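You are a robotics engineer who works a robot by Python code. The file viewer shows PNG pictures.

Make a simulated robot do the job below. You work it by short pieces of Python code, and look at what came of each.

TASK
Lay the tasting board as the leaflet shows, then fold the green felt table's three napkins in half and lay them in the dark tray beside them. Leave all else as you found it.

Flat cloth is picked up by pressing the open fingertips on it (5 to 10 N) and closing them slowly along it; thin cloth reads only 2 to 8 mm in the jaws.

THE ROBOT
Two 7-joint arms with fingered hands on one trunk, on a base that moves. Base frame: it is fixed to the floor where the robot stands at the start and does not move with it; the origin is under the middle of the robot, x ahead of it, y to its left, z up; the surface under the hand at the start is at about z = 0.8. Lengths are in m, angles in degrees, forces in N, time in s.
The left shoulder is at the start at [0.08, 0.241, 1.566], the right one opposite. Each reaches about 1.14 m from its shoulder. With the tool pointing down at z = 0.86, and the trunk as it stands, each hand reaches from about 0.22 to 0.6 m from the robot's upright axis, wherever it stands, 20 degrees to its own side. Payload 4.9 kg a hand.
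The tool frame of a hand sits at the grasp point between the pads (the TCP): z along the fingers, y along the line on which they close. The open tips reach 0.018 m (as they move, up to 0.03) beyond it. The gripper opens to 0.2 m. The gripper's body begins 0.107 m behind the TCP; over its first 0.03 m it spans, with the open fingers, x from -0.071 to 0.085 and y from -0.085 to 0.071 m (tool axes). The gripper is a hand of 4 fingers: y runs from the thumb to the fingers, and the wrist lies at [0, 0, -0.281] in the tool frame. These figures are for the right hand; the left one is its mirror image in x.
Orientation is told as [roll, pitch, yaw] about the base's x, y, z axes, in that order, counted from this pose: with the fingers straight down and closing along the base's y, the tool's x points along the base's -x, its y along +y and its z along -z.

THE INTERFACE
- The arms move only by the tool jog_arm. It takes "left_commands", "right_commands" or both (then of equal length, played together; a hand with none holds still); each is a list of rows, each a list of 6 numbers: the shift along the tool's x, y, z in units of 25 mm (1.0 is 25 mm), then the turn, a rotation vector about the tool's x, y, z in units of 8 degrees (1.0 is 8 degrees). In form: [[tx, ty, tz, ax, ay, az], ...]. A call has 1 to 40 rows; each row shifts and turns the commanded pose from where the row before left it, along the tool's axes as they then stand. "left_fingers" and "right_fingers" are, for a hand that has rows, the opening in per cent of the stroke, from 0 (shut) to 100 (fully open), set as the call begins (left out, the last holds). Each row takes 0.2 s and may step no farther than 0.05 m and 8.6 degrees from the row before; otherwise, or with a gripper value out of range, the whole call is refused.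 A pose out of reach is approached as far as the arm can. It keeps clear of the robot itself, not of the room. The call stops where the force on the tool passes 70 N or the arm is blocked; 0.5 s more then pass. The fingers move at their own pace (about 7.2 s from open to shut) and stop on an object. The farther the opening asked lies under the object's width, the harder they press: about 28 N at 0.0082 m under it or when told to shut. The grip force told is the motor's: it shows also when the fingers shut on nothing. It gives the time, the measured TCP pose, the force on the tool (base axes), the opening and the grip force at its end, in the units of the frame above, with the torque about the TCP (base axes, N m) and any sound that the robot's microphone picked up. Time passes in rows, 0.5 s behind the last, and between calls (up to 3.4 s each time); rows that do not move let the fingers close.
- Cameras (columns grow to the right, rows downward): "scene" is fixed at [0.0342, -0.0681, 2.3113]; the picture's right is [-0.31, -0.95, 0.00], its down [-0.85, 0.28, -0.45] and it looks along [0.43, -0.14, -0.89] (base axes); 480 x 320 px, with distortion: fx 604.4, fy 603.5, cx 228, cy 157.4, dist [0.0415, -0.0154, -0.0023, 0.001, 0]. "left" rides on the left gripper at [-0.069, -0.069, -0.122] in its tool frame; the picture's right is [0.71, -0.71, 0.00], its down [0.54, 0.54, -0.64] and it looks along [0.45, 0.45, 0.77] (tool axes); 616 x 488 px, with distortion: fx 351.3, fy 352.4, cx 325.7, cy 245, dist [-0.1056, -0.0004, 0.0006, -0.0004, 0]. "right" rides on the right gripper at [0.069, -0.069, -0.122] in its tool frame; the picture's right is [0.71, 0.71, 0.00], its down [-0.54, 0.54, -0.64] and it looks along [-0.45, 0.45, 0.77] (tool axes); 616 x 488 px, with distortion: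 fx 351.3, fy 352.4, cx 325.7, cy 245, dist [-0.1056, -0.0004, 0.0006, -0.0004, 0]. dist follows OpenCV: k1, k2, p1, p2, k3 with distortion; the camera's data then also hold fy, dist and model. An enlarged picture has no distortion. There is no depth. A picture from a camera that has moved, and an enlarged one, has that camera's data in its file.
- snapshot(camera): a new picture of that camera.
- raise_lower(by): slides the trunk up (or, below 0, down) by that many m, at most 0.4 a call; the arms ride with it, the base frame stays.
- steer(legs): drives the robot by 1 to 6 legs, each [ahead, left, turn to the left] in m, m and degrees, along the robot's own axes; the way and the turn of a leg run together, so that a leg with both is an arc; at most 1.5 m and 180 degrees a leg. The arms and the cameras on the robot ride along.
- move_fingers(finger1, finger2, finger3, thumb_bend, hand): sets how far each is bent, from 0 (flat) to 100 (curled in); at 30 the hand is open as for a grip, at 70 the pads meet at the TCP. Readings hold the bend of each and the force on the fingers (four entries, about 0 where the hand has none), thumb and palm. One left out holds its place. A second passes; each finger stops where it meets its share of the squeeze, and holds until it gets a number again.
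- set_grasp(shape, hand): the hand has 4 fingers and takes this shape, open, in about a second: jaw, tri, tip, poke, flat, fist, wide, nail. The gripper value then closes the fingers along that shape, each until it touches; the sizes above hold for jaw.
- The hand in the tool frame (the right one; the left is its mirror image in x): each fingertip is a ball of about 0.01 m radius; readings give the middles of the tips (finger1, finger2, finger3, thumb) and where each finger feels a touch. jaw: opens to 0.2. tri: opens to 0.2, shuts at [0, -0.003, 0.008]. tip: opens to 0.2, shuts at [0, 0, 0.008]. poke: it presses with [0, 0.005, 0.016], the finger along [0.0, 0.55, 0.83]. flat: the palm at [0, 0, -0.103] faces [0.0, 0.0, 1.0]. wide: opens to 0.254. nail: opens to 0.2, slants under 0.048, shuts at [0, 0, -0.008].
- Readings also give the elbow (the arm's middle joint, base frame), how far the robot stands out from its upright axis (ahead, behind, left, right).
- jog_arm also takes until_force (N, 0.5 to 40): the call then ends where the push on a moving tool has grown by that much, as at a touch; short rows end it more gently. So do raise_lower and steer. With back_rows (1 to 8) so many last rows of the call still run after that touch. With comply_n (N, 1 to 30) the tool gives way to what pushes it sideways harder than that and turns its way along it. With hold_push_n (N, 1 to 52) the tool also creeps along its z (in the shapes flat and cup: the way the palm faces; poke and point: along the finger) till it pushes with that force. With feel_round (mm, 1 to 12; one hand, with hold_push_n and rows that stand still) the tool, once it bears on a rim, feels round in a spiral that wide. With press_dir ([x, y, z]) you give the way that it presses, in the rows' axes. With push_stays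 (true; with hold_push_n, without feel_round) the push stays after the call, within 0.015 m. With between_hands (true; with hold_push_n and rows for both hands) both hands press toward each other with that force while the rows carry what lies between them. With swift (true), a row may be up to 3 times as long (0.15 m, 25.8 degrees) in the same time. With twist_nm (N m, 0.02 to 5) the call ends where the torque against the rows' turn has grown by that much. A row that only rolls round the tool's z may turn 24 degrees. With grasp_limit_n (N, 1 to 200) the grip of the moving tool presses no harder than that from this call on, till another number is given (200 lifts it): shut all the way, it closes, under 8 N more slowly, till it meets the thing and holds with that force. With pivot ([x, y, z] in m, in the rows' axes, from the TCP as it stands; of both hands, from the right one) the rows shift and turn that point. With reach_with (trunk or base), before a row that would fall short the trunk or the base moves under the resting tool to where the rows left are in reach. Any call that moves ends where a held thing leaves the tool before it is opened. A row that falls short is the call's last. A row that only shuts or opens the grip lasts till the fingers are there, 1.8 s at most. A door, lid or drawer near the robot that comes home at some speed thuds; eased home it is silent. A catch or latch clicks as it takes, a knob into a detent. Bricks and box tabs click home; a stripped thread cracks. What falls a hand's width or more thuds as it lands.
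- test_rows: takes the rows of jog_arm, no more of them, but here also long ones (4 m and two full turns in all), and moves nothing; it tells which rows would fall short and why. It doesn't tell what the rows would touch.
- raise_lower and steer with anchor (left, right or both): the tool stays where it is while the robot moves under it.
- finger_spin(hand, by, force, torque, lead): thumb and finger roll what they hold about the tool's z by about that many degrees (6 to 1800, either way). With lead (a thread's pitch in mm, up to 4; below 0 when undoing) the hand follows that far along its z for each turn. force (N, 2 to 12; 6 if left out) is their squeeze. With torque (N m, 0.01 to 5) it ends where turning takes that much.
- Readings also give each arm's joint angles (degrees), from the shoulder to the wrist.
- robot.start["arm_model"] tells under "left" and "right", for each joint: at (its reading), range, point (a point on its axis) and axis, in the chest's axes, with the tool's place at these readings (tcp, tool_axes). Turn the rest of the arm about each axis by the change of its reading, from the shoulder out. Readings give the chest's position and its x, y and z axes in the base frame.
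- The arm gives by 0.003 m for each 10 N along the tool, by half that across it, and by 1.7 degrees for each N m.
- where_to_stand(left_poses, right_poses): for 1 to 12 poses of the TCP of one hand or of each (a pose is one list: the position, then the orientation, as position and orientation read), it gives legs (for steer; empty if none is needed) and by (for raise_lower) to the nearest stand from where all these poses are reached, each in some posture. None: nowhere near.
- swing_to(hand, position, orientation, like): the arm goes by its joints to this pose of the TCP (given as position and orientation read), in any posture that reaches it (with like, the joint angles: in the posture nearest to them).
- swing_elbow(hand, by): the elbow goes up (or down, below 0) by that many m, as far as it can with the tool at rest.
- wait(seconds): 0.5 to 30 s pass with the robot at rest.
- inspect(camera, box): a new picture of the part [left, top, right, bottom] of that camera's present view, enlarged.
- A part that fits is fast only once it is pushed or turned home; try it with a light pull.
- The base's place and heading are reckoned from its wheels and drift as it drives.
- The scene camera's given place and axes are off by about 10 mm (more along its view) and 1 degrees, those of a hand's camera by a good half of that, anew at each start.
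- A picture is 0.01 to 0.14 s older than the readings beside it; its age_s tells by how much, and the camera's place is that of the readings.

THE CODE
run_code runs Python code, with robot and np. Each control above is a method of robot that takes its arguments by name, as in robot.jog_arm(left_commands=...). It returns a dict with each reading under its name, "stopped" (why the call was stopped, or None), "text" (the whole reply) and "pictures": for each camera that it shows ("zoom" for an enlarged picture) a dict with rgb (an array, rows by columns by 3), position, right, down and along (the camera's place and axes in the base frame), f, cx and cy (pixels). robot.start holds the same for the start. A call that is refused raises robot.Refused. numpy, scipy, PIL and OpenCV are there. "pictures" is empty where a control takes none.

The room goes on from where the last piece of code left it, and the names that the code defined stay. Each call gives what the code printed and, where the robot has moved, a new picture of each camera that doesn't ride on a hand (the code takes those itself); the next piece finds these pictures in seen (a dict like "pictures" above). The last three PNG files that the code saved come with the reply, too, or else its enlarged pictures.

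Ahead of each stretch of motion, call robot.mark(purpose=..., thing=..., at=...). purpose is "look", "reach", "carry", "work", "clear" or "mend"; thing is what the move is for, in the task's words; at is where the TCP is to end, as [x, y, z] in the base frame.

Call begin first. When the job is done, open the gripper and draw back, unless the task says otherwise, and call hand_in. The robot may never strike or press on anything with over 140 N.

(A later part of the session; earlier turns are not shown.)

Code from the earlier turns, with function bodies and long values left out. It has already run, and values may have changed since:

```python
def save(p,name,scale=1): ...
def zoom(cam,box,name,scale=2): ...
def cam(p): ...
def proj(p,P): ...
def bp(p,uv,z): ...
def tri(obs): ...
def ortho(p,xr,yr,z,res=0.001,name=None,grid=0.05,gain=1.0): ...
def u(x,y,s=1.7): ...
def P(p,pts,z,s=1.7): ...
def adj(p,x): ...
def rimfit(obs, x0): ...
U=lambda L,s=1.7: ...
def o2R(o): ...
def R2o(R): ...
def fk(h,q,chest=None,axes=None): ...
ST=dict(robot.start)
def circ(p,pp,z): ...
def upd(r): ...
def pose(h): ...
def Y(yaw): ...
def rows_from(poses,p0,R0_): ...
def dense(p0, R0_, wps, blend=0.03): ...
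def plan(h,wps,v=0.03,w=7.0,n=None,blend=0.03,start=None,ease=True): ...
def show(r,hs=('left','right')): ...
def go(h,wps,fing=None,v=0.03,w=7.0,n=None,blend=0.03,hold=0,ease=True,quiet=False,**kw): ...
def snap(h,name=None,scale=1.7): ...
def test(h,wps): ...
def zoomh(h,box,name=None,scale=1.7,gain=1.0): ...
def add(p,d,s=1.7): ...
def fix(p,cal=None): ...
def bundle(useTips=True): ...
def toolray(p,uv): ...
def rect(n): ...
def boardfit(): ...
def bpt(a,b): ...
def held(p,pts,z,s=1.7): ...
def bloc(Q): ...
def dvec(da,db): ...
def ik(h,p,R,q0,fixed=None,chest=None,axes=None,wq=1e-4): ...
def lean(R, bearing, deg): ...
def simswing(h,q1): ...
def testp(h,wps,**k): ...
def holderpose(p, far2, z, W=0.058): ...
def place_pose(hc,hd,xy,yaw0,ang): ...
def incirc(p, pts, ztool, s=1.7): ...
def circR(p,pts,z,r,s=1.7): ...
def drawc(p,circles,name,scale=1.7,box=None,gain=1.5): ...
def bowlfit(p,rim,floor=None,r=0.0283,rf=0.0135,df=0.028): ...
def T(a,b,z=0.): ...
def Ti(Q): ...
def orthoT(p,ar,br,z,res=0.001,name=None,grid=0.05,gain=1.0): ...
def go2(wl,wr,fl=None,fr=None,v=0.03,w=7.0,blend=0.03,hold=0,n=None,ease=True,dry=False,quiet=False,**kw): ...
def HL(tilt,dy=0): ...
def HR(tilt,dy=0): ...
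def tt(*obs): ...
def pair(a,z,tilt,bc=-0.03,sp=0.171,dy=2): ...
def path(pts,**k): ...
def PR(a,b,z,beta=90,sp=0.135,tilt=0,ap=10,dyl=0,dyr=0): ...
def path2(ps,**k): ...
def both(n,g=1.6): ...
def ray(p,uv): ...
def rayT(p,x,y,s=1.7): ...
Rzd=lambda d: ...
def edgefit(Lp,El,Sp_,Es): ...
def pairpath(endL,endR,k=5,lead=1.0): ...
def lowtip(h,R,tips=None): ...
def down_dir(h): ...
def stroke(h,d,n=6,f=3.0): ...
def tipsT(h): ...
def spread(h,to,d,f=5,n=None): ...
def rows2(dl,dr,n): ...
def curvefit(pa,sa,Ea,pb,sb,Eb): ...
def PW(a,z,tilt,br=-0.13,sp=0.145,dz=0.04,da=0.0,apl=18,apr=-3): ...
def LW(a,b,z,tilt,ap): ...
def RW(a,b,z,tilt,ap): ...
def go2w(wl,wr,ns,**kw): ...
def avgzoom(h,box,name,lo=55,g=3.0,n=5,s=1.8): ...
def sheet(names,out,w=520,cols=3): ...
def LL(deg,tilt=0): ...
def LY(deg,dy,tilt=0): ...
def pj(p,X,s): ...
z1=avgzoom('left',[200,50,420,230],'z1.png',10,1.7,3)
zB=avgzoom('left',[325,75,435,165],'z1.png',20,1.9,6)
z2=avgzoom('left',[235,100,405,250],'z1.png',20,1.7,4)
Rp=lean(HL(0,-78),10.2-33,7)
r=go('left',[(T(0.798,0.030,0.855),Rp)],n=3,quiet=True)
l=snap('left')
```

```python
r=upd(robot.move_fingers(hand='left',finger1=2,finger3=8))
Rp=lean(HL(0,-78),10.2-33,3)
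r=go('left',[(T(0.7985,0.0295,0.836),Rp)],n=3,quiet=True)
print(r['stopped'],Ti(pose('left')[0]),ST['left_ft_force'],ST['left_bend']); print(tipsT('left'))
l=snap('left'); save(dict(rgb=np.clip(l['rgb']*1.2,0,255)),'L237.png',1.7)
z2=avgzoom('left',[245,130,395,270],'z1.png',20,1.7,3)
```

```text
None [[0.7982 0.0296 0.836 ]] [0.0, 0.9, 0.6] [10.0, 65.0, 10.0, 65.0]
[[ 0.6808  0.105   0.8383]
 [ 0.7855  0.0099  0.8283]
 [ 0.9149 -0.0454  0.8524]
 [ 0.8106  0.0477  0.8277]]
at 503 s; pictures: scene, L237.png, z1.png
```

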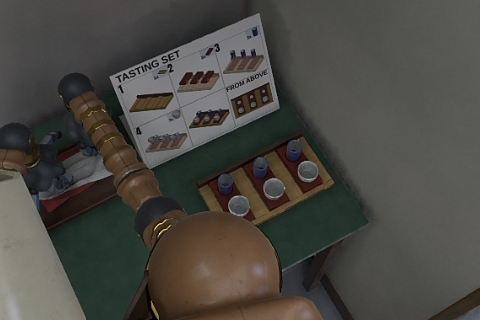

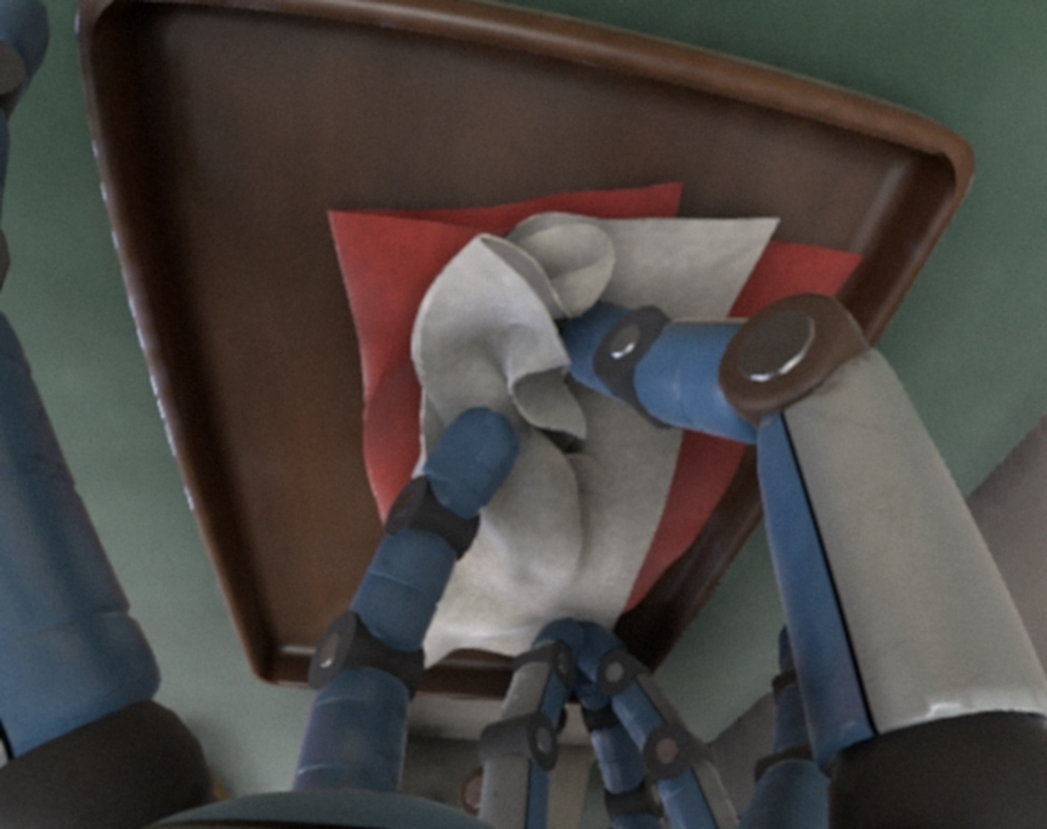

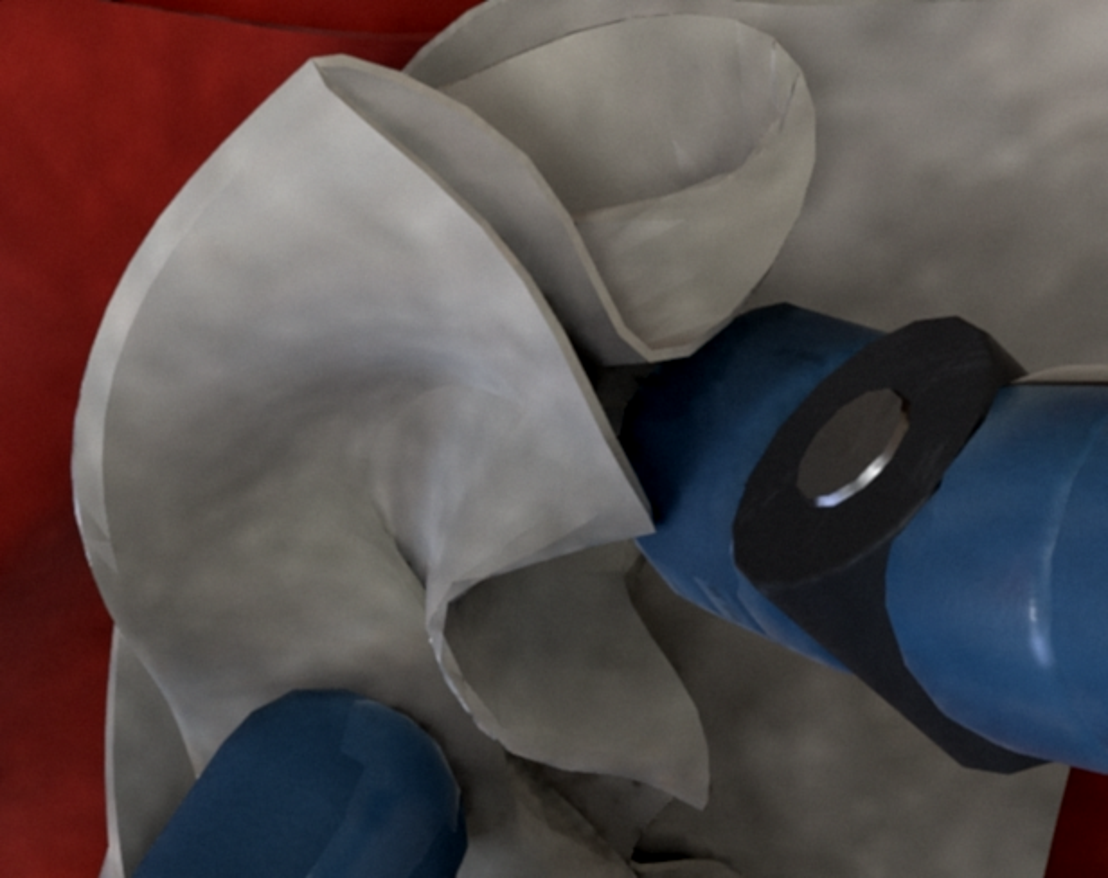

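```python
r=upd(robot.move_fingers(hand='left',finger2=78,thumb_bend=78))
print(r['stopped'],Ti(pose('left')[0]),ST['left_ft_force'],ST['left_bend'],ST['left_finger forces'],ST['left_gripper_force']); print(tipsT('left'))
l=snap('left'); save(dict(rgb=np.clip(l['rgb']*1.2,0,255)),'L238.png',1.7)
robot.mark(purpose='work',thing='white napkin',at=[float(x) for x in T(0.835,0.062,0.84)])
r=go('left',[(T(0.803,0.036,0.858),Rp)],n=4,quiet=True)
print(r['stopped'],Ti(pose('left')[0]),ST['left_ft_force'],ST['left_bend'],ST['left_finger forces'],ST['left_gripper_force']); print(tipsT('left'))
l=snap('left'); save(dict(rgb=np.clip(l['rgb']*1.2,0,255)),'L239.png',1.7)
z2=avgzoom('left',[235,120,405,280],'z1.png',20,1.7,3)
```

```text
None [[0.7982 0.0297 0.8362]] [0.0, 1.0, 0.5] [10.0, 70.0, 10.0, 69.0] [0.1, 0.1, 0.0, 0.1, 0.0, 0.0] 0.0
[[ 0.6808  0.1051  0.8382]
 [ 0.7914  0.0176  0.831 ]
 [ 0.9148 -0.0453  0.8529]
 [ 0.8018  0.035   0.8316]]
None [[0.8036 0.036  0.8573]] [0.9, 1.7, -1.3] [10.0, 70.0, 10.0, 69.0] [0.1, 0.0, 0.0, 0.0, 0.0, 0.0] 0.1
[[ 0.6862  0.1112  0.8608]
 [ 0.7967  0.0239  0.8519]
 [ 0.9203 -0.0392  0.8725]
 [ 0.8072  0.0413  0.8527]]
at 505 s; pictures: scene, L238.png, L239.png, z1.png
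```

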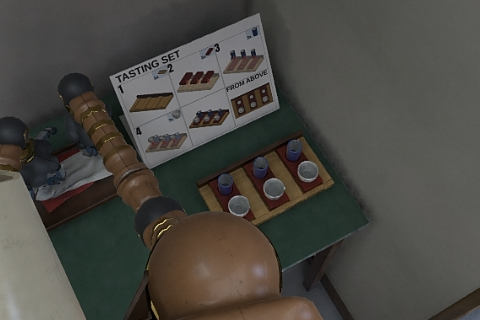

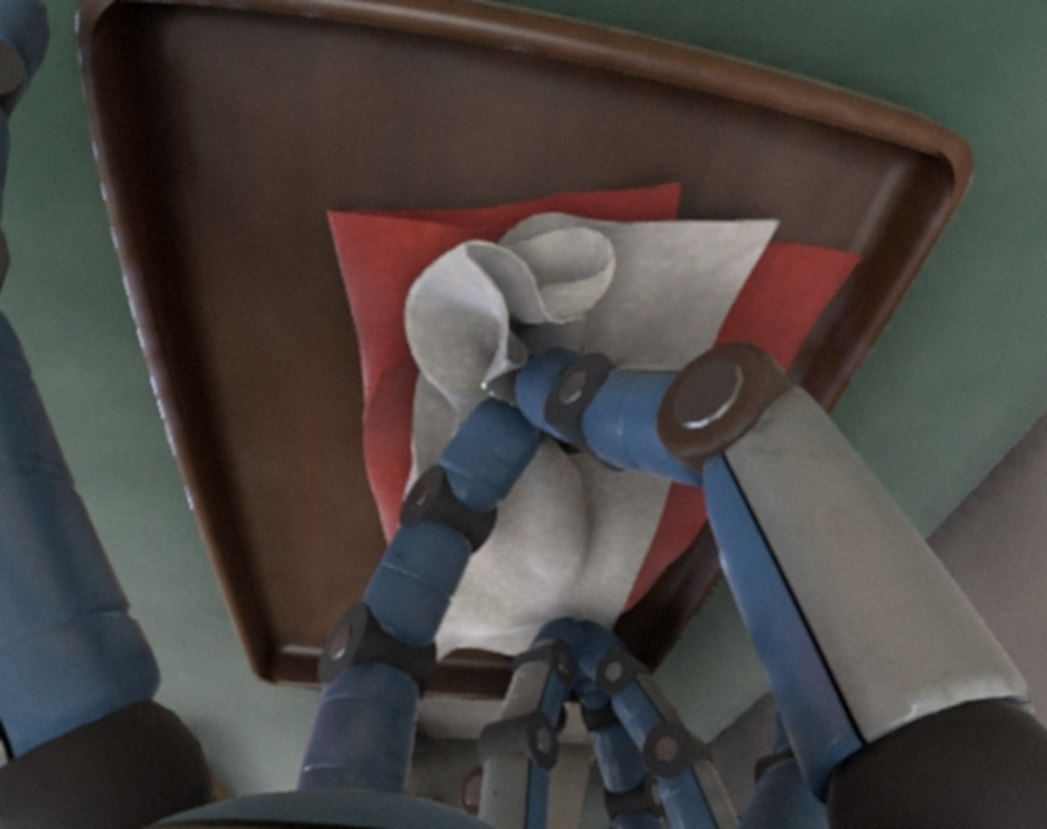

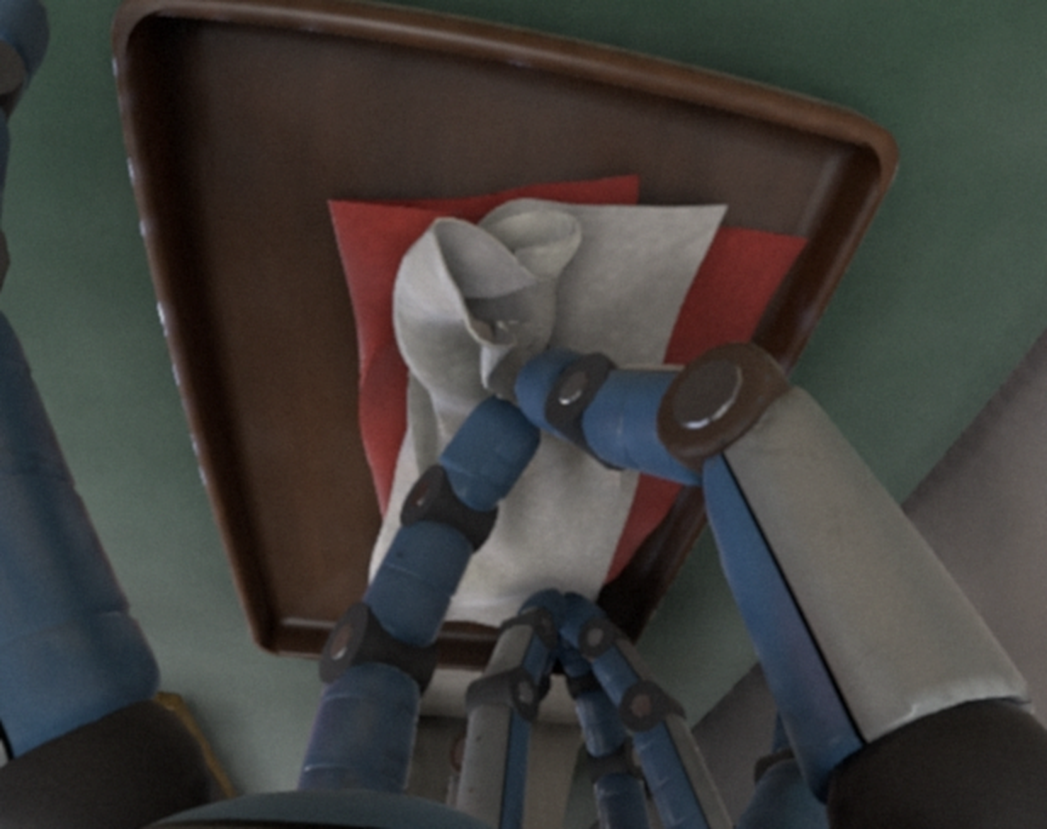

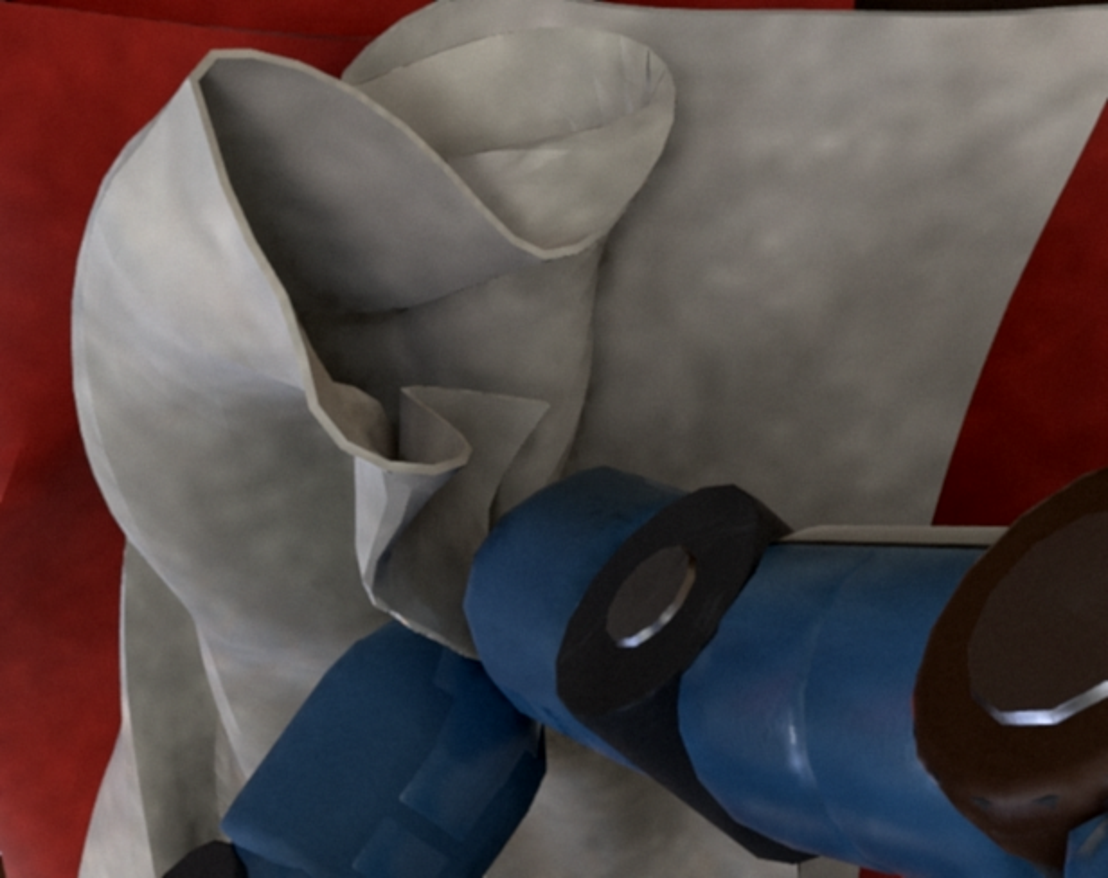

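```python
Rp=lean(HL(0,-78),10.2-70,8)
r=go('left',[(T(0.80,0.028,0.895),Rp),(T(0.795,0.02,0.918),Rp)],n=7,quiet=True)
print(r['stopped'],Ti(pose('left')[0]),ST['left_ft_force'],ST['left_bend'],ST['right_ft_force']); print(tipsT('left'))
l=snap('left'); save(dict(rgb=np.clip(l['rgb']*1.2,0,255)),'L240.png',1.7)
s1=avgzoom('scene',[20,135,95,210],'sc.png',20,2.2,3,2.4)
```

```text
None [[0.7951 0.0209 0.9179]] [0.7, 0.6, -1.8] [10.0, 70.0, 10.0, 69.0] [-2.4, 1.0, 3.4]
[[ 0.6783  0.0969  0.9117]
 [ 0.7882  0.0083  0.9139]
 [ 0.9111 -0.0527  0.9427]
 [ 0.7987  0.0257  0.9128]]
at 507 s; pictures: scene, L240.png, sc.png
```

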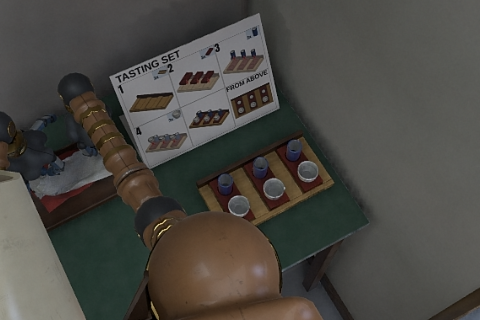

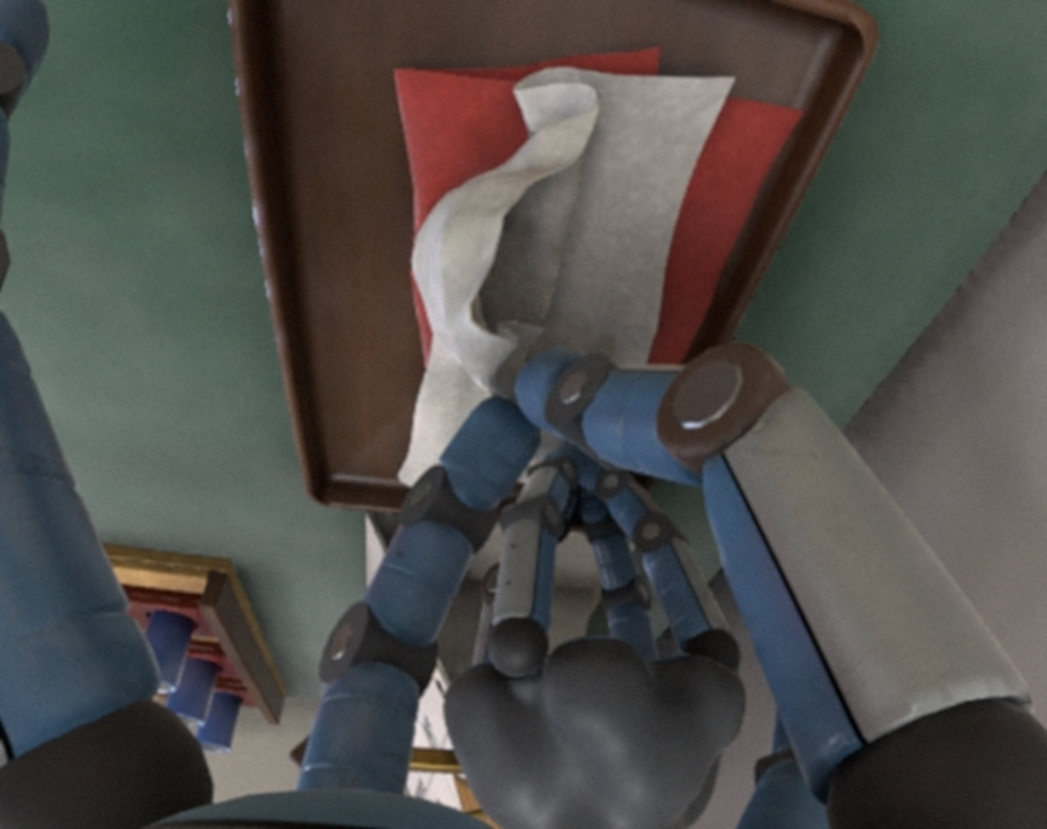

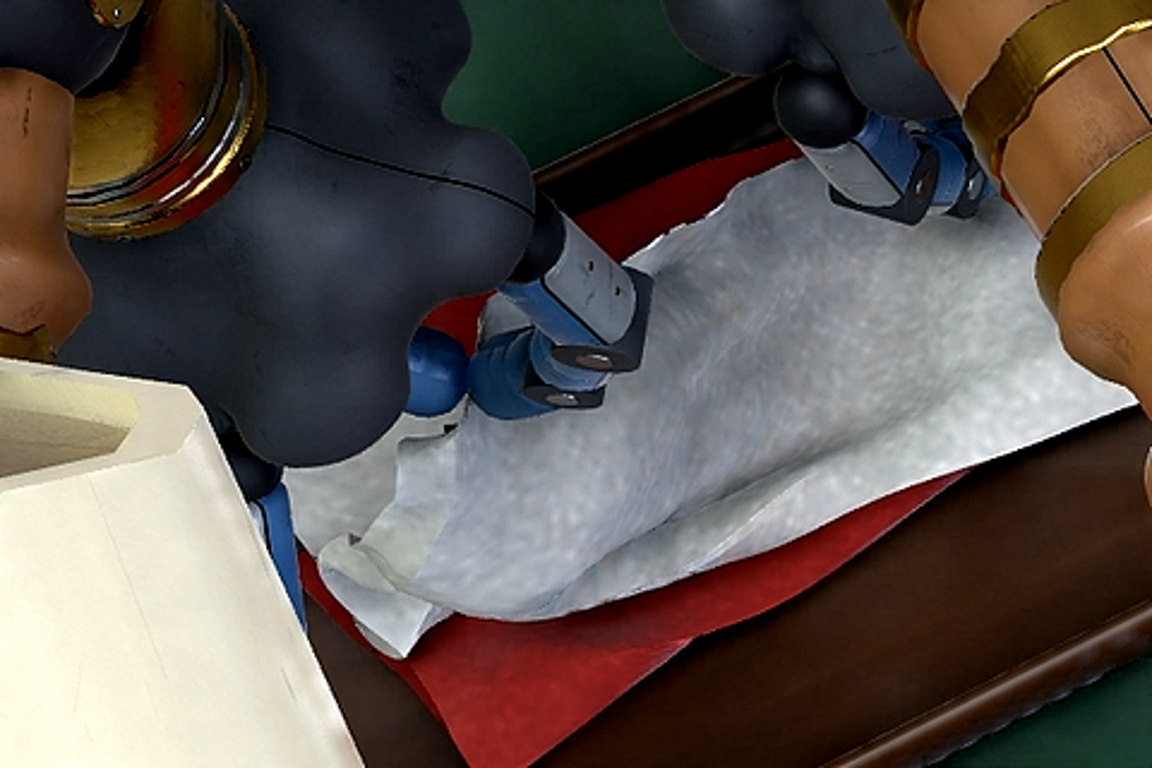

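```python
rr=snap('right'); save(dict(rgb=np.clip(rr['rgb']*1.3,0,255)),'R240.png',1.7)
z1=avgzoom('left',[225,30,405,260],'z1.png',20,1.6,3)
s2=avgzoom('scene',[38,143,82,180],'sc.png',35,2.2,5,2.2)
```

```text
at 507 s; pictures: R240.png, z1.png, sc.png
```

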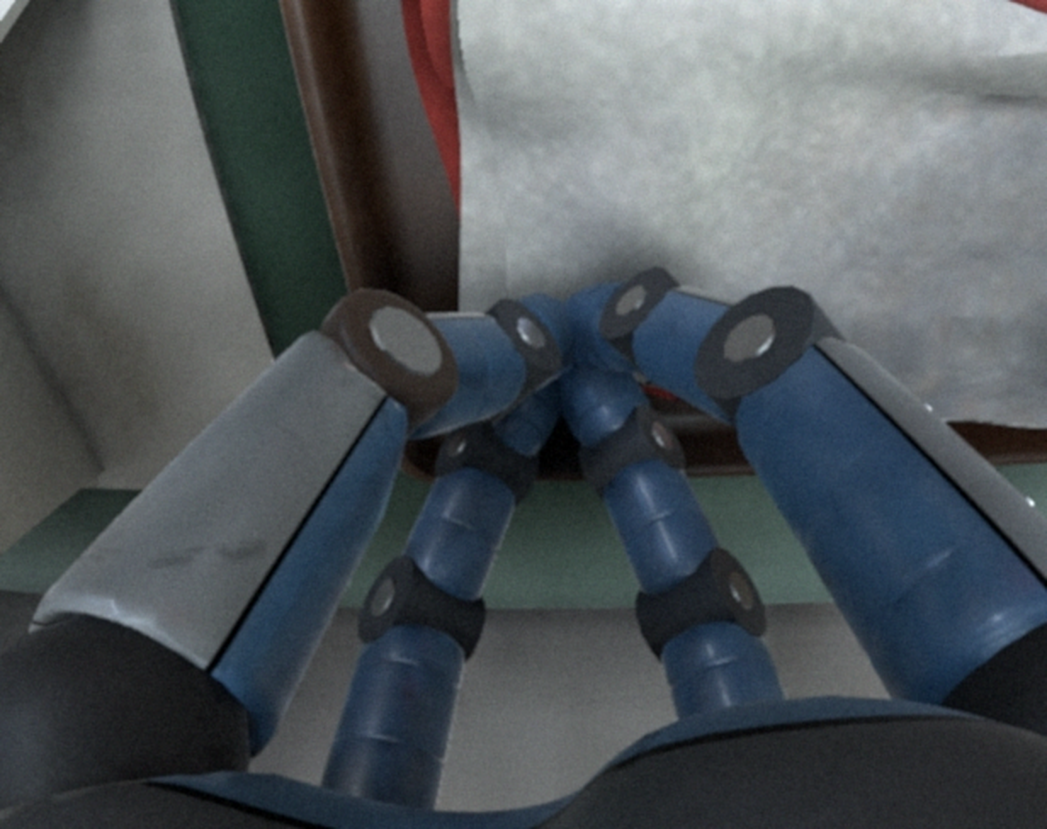

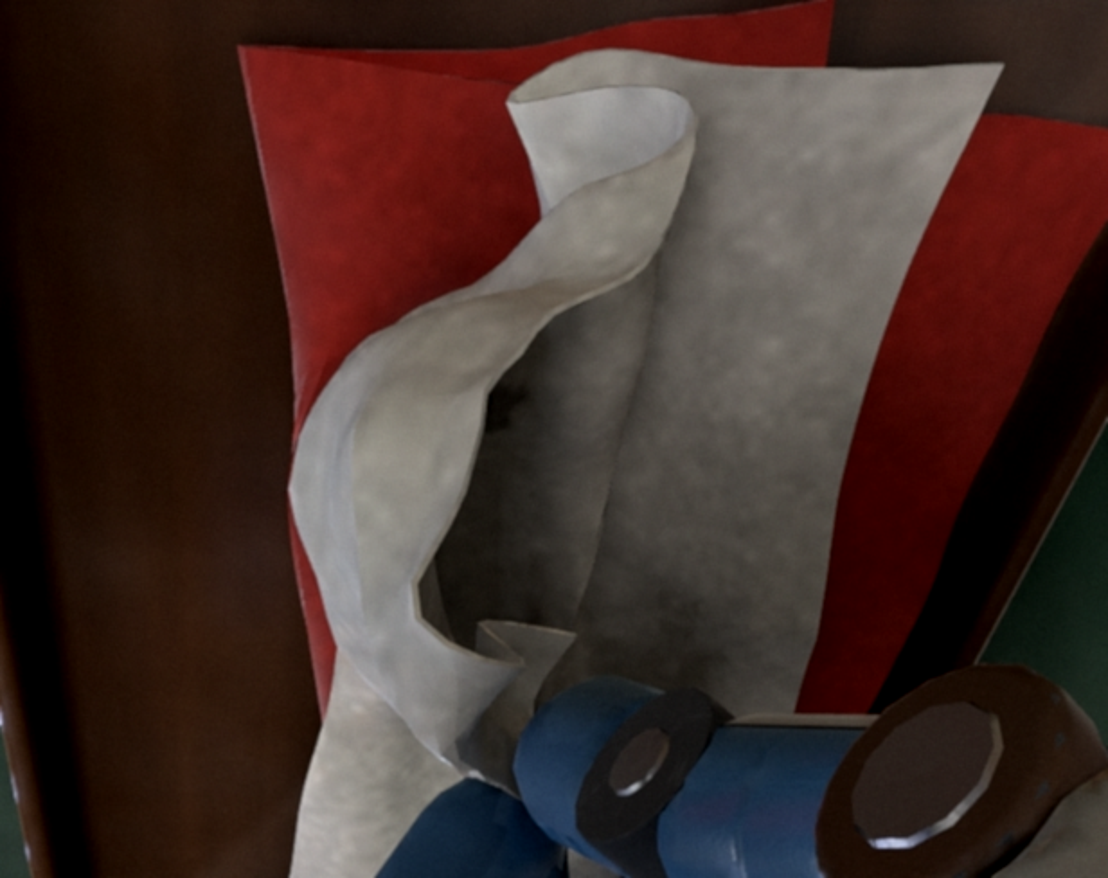

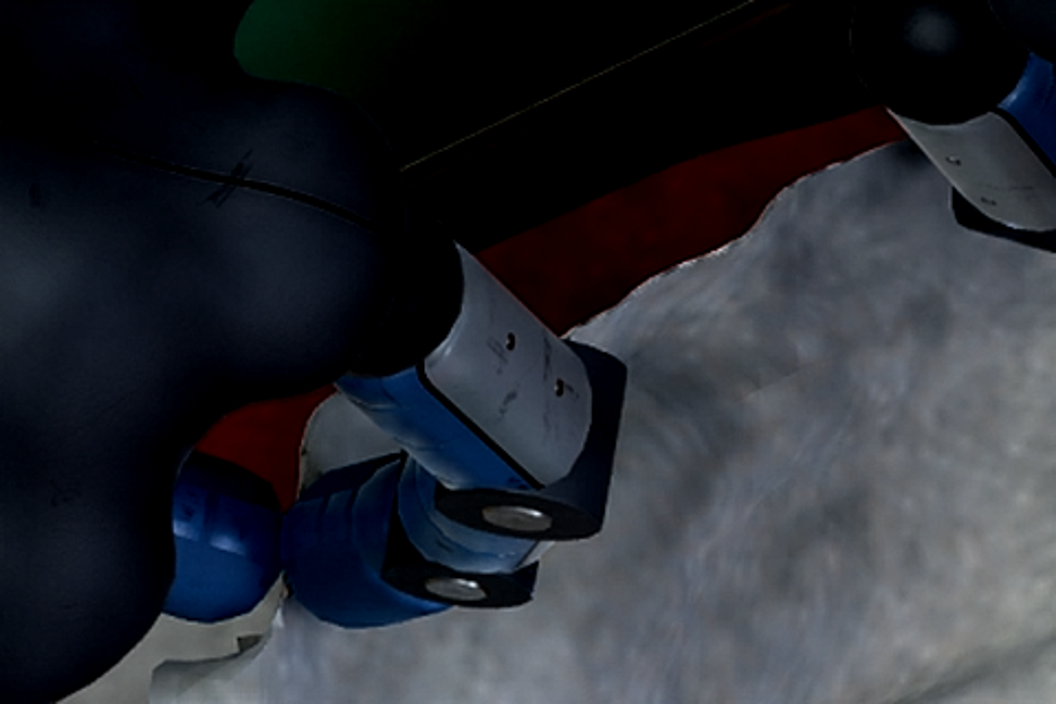

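```python
r=go('left',[(T(0.765,0.018,0.928),Rp)],n=4,quiet=True)
print(r['stopped'],Ti(pose('left')[0]),ST['left_ft_force'],ST['left_bend'],ST['right_ft_force'])
l=snap('left'); save(dict(rgb=np.clip(l['rgb']*1.2,0,255)),'L241.png',1.7)
s1=avgzoom('scene',[20,135,95,210],'sc.png',20,2.2,3,2.4)
```

```text
stopped in row 4 (left hand): the held thing left the tool; the commanded pose is now the measured one [[0.7649 0.0178 0.9287]] [1.1, 1.1, -0.7] [10.0, 70.0, 10.0, 73.0] [-0.7, 1.9, 1.3]
at 509 s; pictures: scene, L241.png, sc.png
```

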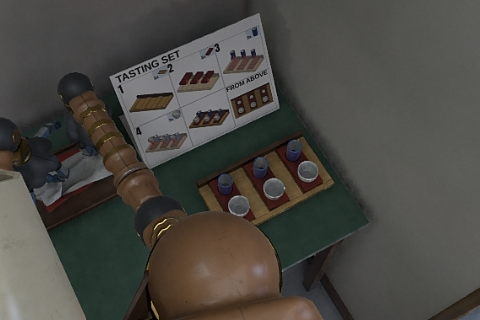

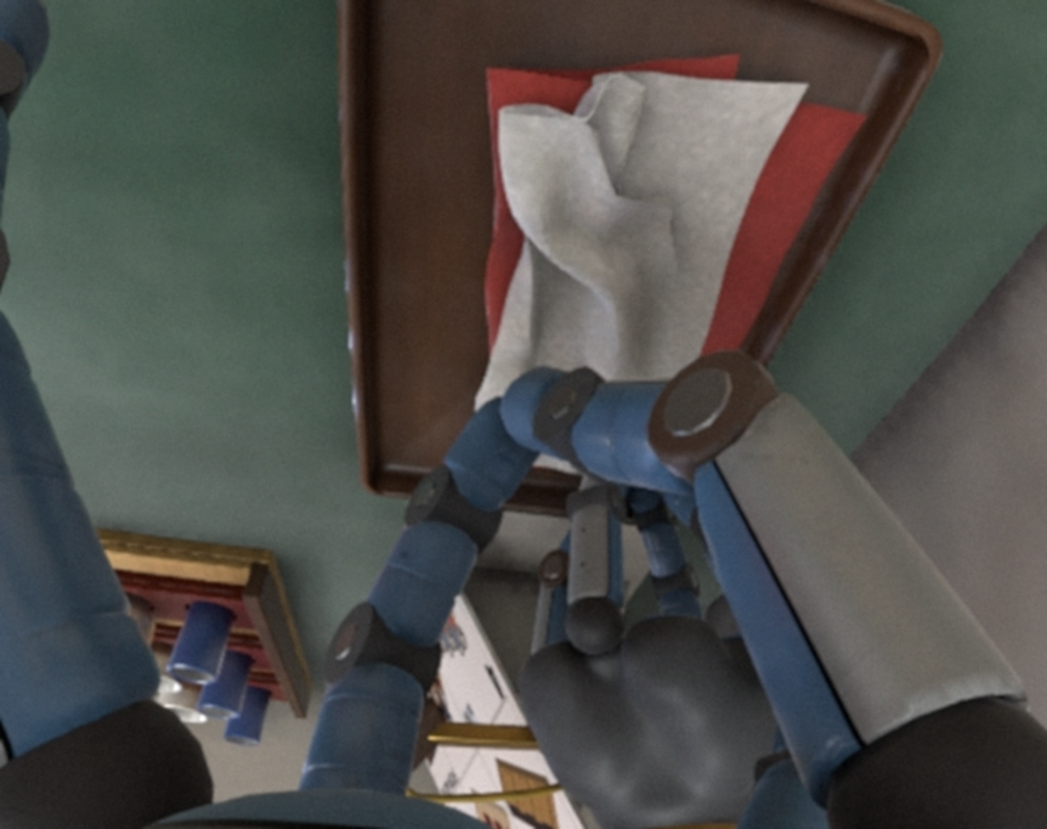

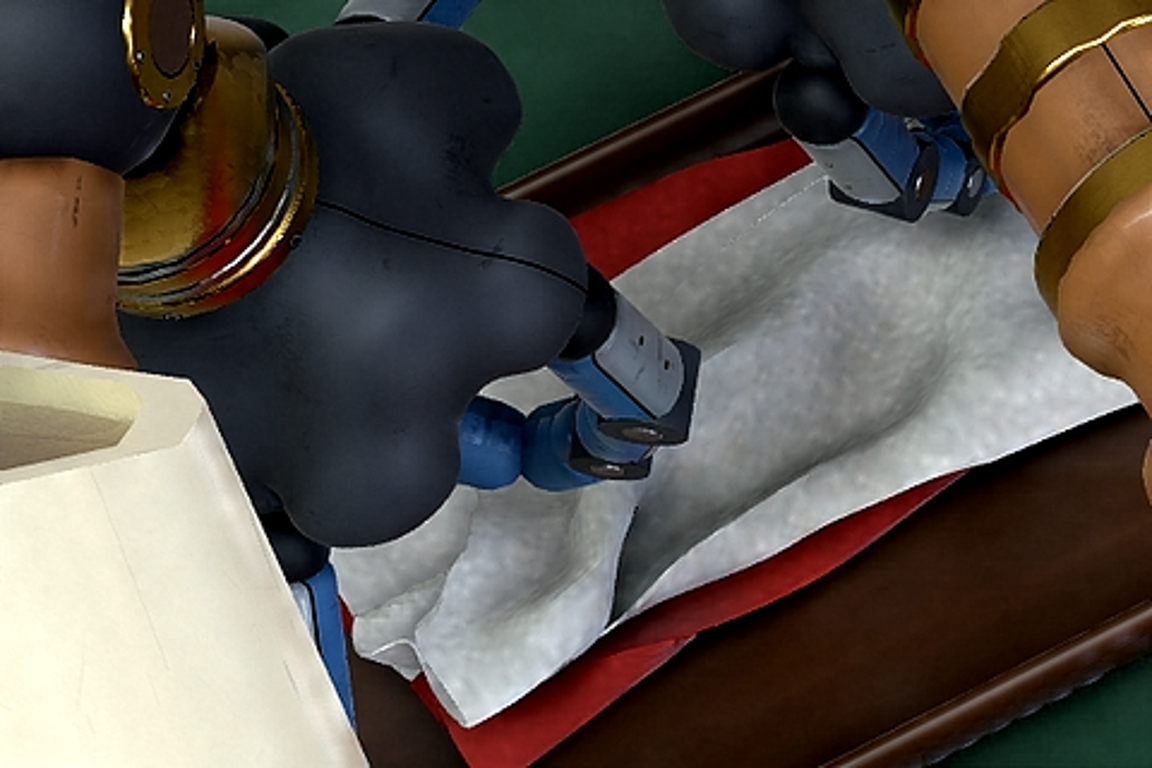

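```python
zA=avgzoom('left',[275,25,455,185],'z1.png',30,1.6,5)
s2=avgzoom('scene',[34,168,74,212],'sc.png',45,2.2,6,2.2)
o=orthoT(l,(0.70,0.90),(-0.16,0.12),0.816,0.0003,'o1.png',0.02,1.15)
```

```text
at 509 s; pictures: z1.png, sc.png, o1.png
```

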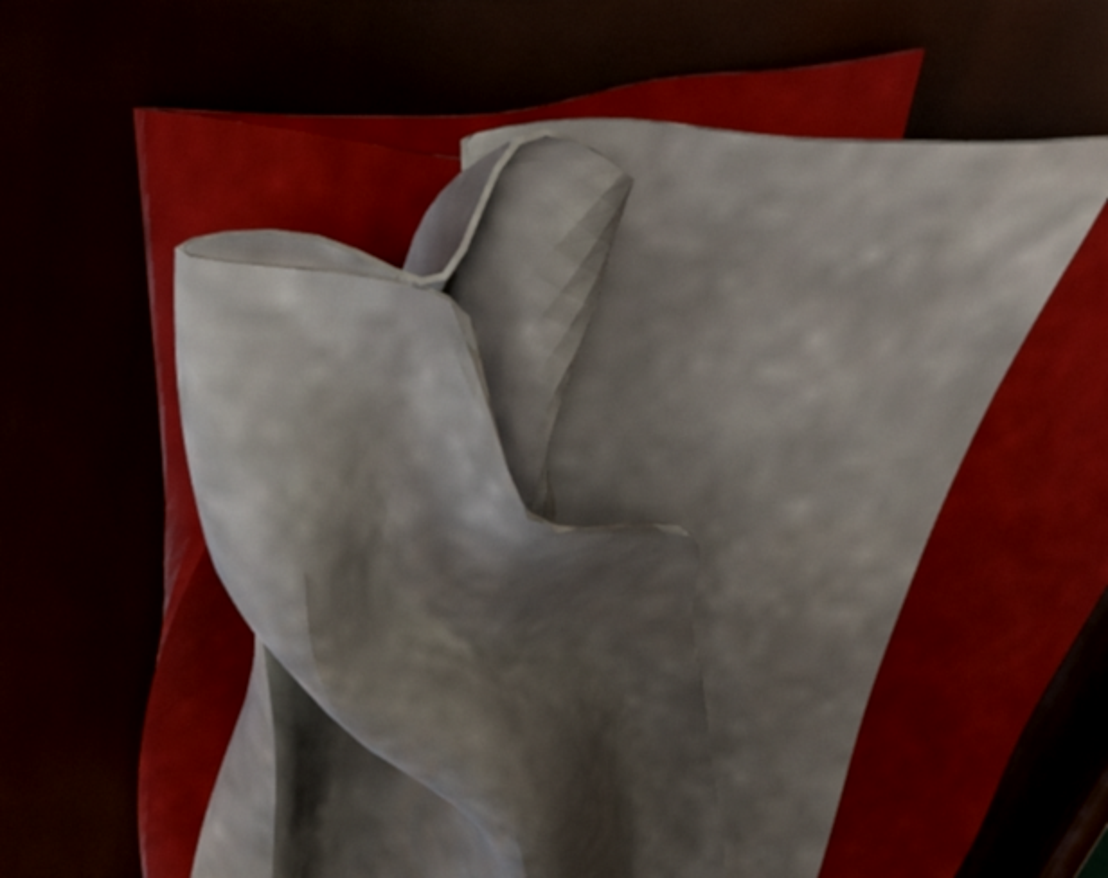

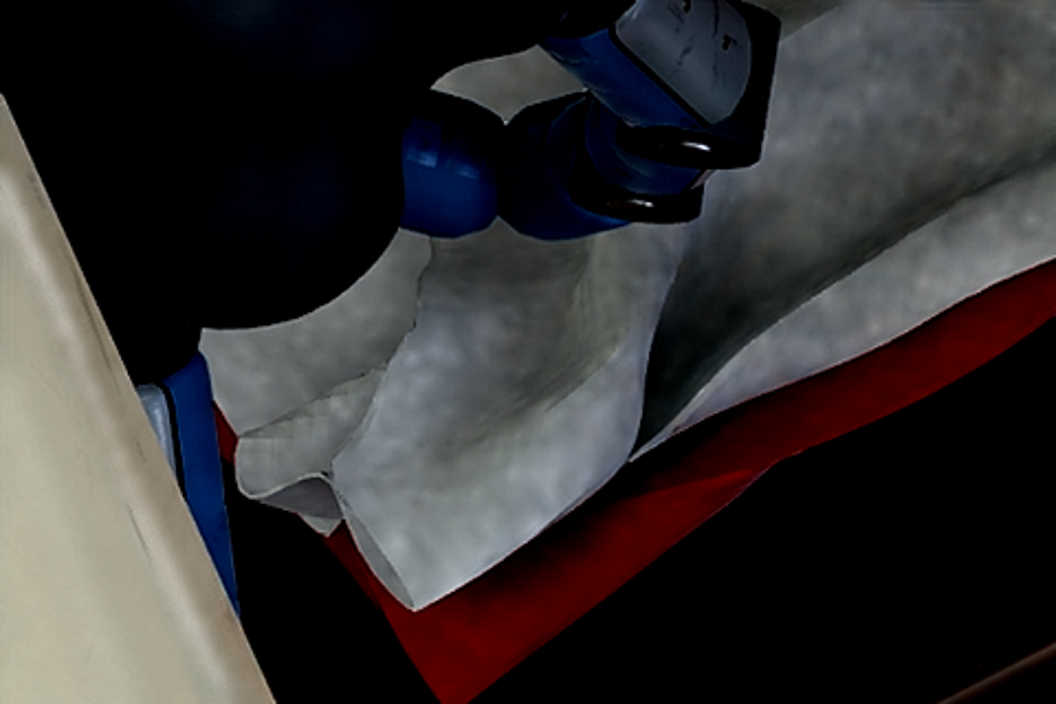

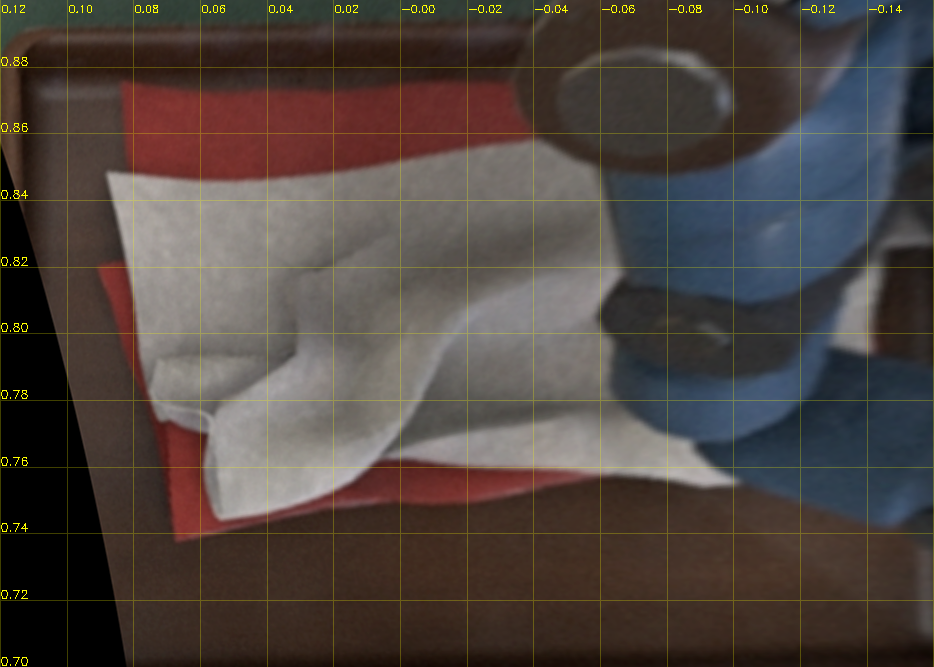

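```python
for nm,p,q in [('A',(462,305),(335,462)),('D',(535,520),(408,335)),('B',(695,535),(428,240)),('pleat3',(178,248),(415,609)),('pleat2',(630,180),(238,436)),('fold',(462,140),(332,534)),('e1',(425,285),(333,476))]:
    print(nm,tt((zA,p,1.8),(s2,q,2.2)))
Rv=lean(HL(0,-100),10.2-120,32)
print([x[:300] for x in robot.test_rows(left_commands=plan('left',[(T(0.805,0.045,0.885),Rv)],0.03,7,None,0.02))['text'].split('\n') if 'fingertips at' not in x][:3])
print(Ti(T(0.805,0.045,0.885)+np.array(ST['left_fingertips'])@Rv.T))
```

```text
A (array([0.7745, 0.0629, 0.8379]), np.float64(0.0006))
D (array([0.7878, 0.0437, 0.8429]), np.float64(0.0008))
B (array([0.8133, 0.0364, 0.8225]), np.float64(0.0009))
pleat3 (array([0.7445, 0.0611, 0.8357]), np.float64(0.0001))
pleat2 (array([0.7899, 0.0762, 0.831 ]), np.float64(0.0004))
fold (array([0.7746, 0.0708, 0.8133]), np.float64(0.0002))
e1 (array([0.7705, 0.0643, 0.8401]), np.float64(0.0002))
['every row is in reach']
[[ 0.723   0.1555  0.8624]
 [ 0.7948  0.0349  0.8868]
 [ 0.8921 -0.0572  0.9236]
 [ 0.8047  0.044   0.8838]]
at 509 s; pictures: scene
```

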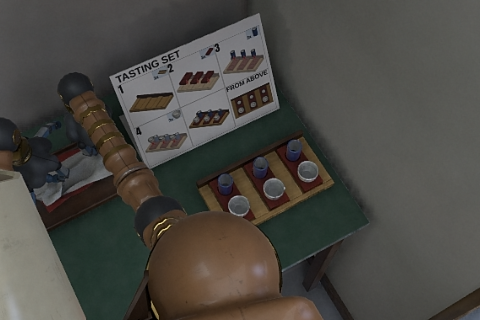

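```python
robot.mark(purpose='mend',thing='white napkin',at=[float(x) for x in T(0.79,0.045,0.84)])
r=upd(robot.move_fingers(hand='left',finger2=62,thumb_bend=62))
r=go('left',[(T(0.80,0.048,0.89),Rv)],quiet=True)
print(r['stopped'],Ti(pose('left')[0]),ST['left_ft_force'],ST['left_bend']); print(tipsT('left'))
l=snap('left'); save(dict(rgb=np.clip(l['rgb']*1.2,0,255)),'L242.png',1.7)
c=proj(fix(l),T(0.79,0.05,0.826))[0]; print(c)
zB=avgzoom('left',[int(c[0]-70),int(c[1]-56),int(c[0]+70),int(c[1]+56)],'z1.png',15,1.8,5)
```

```text
None [[0.8005 0.0484 0.8901]] [1.8, 0.2, -0.8] [10.0, 62.0, 10.0, 62.0]
[[ 0.7187  0.1591  0.8676]
 [ 0.7762  0.0307  0.898 ]
 [ 0.8874 -0.054   0.9286]
 [ 0.8215  0.0586  0.8695]]
[320.0546 131.2785]
at 512 s; pictures: scene, L242.png, z1.png
```

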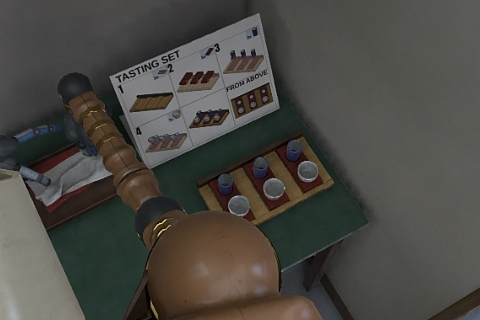

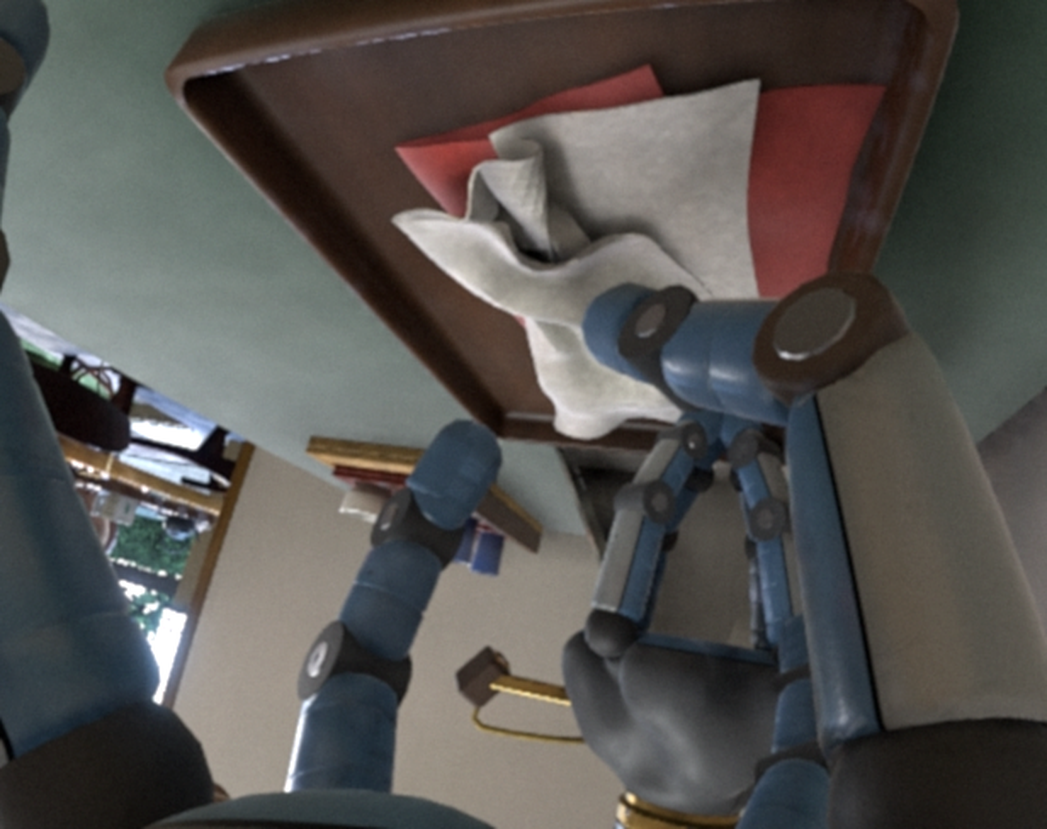

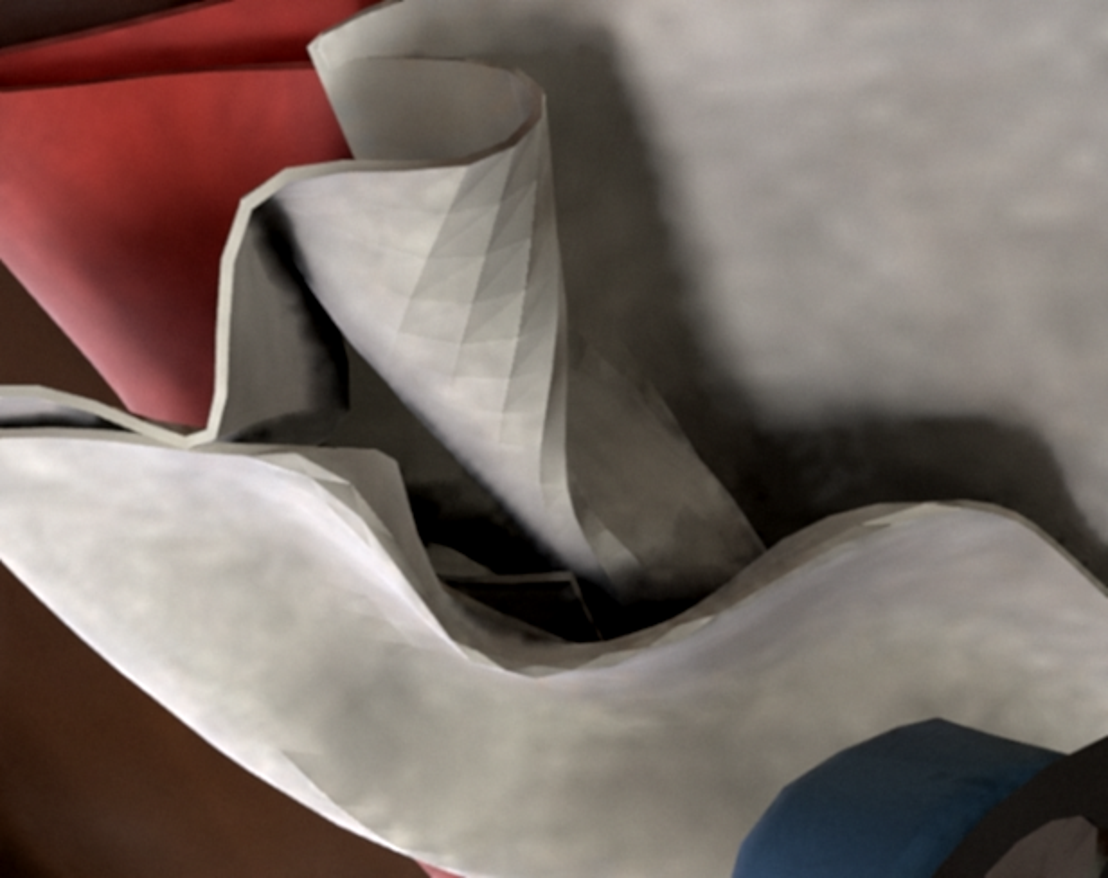

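```python
for zz in (0.82,0.825,0.83,0.835): print(zz,Ti(P(fix(zB),[(573,577)],zz,1.8)))
for nm,p,q in [('A',(462,305),(310,462)),('D',(535,520),(530,677)),('B',(695,535),(930,508)),('pleat2',(630,180),(545,92)),('e1',(425,285),(205,438))]:
    print(nm,tt((zA,p,1.8),(zB,q,1.8)))
print(Ti(np.array(fix(zB)['position'])))
```

```text
0.82 [[0.7851 0.0285 0.82  ]]
0.825 [[0.7876 0.0351 0.825 ]]
0.83 [[0.7901 0.0417 0.83  ]]
0.835 [[0.7925 0.0483 0.835 ]]
A (array([0.7764, 0.0604, 0.8345]), np.float64(0.0011))
D (array([0.7891, 0.0419, 0.8391]), np.float64(0.0005))
B (array([0.8142, 0.0355, 0.8197]), np.float64(0.001))
pleat2 (array([0.7932, 0.0724, 0.8174]), np.float64(0.0003))
e1 (array([0.771 , 0.0628, 0.8355]), np.float64(0.0))
[[0.8455 0.19   0.942 ]]
at 512 s; pictures: none, as the robot has not moved
```

```python
Rp=lean(HL(0,-78),10.2+237,7)
r=go('left',[(T(0.787,0.038,0.868),Rp),(T(0.784,0.035,0.841),Rp)],quiet=True,v=0.02)
print(r['stopped'],Ti(pose('left')[0]),ST['left_ft_force'],ST['left_bend']); print(tipsT('left'))
l=snap('left'); save(dict(rgb=np.clip(l['rgb']*1.2,0,255)),'L243.png',1.7)
z2=avgzoom('left',[235,120,405,280],'z1.png',20,1.7,3)
```

```text
None [[0.7837 0.0343 0.8409]] [0.5, 1.2, 0.3] [10.0, 62.0, 10.0, 62.0]
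[[ 0.6673  0.1104  0.8507]
 [ 0.7674  0.008   0.8368]
 [ 0.9015 -0.0402  0.8497]
 [ 0.7997  0.0586  0.83  ]]
at 514 s; pictures: scene, L243.png, z1.png
```

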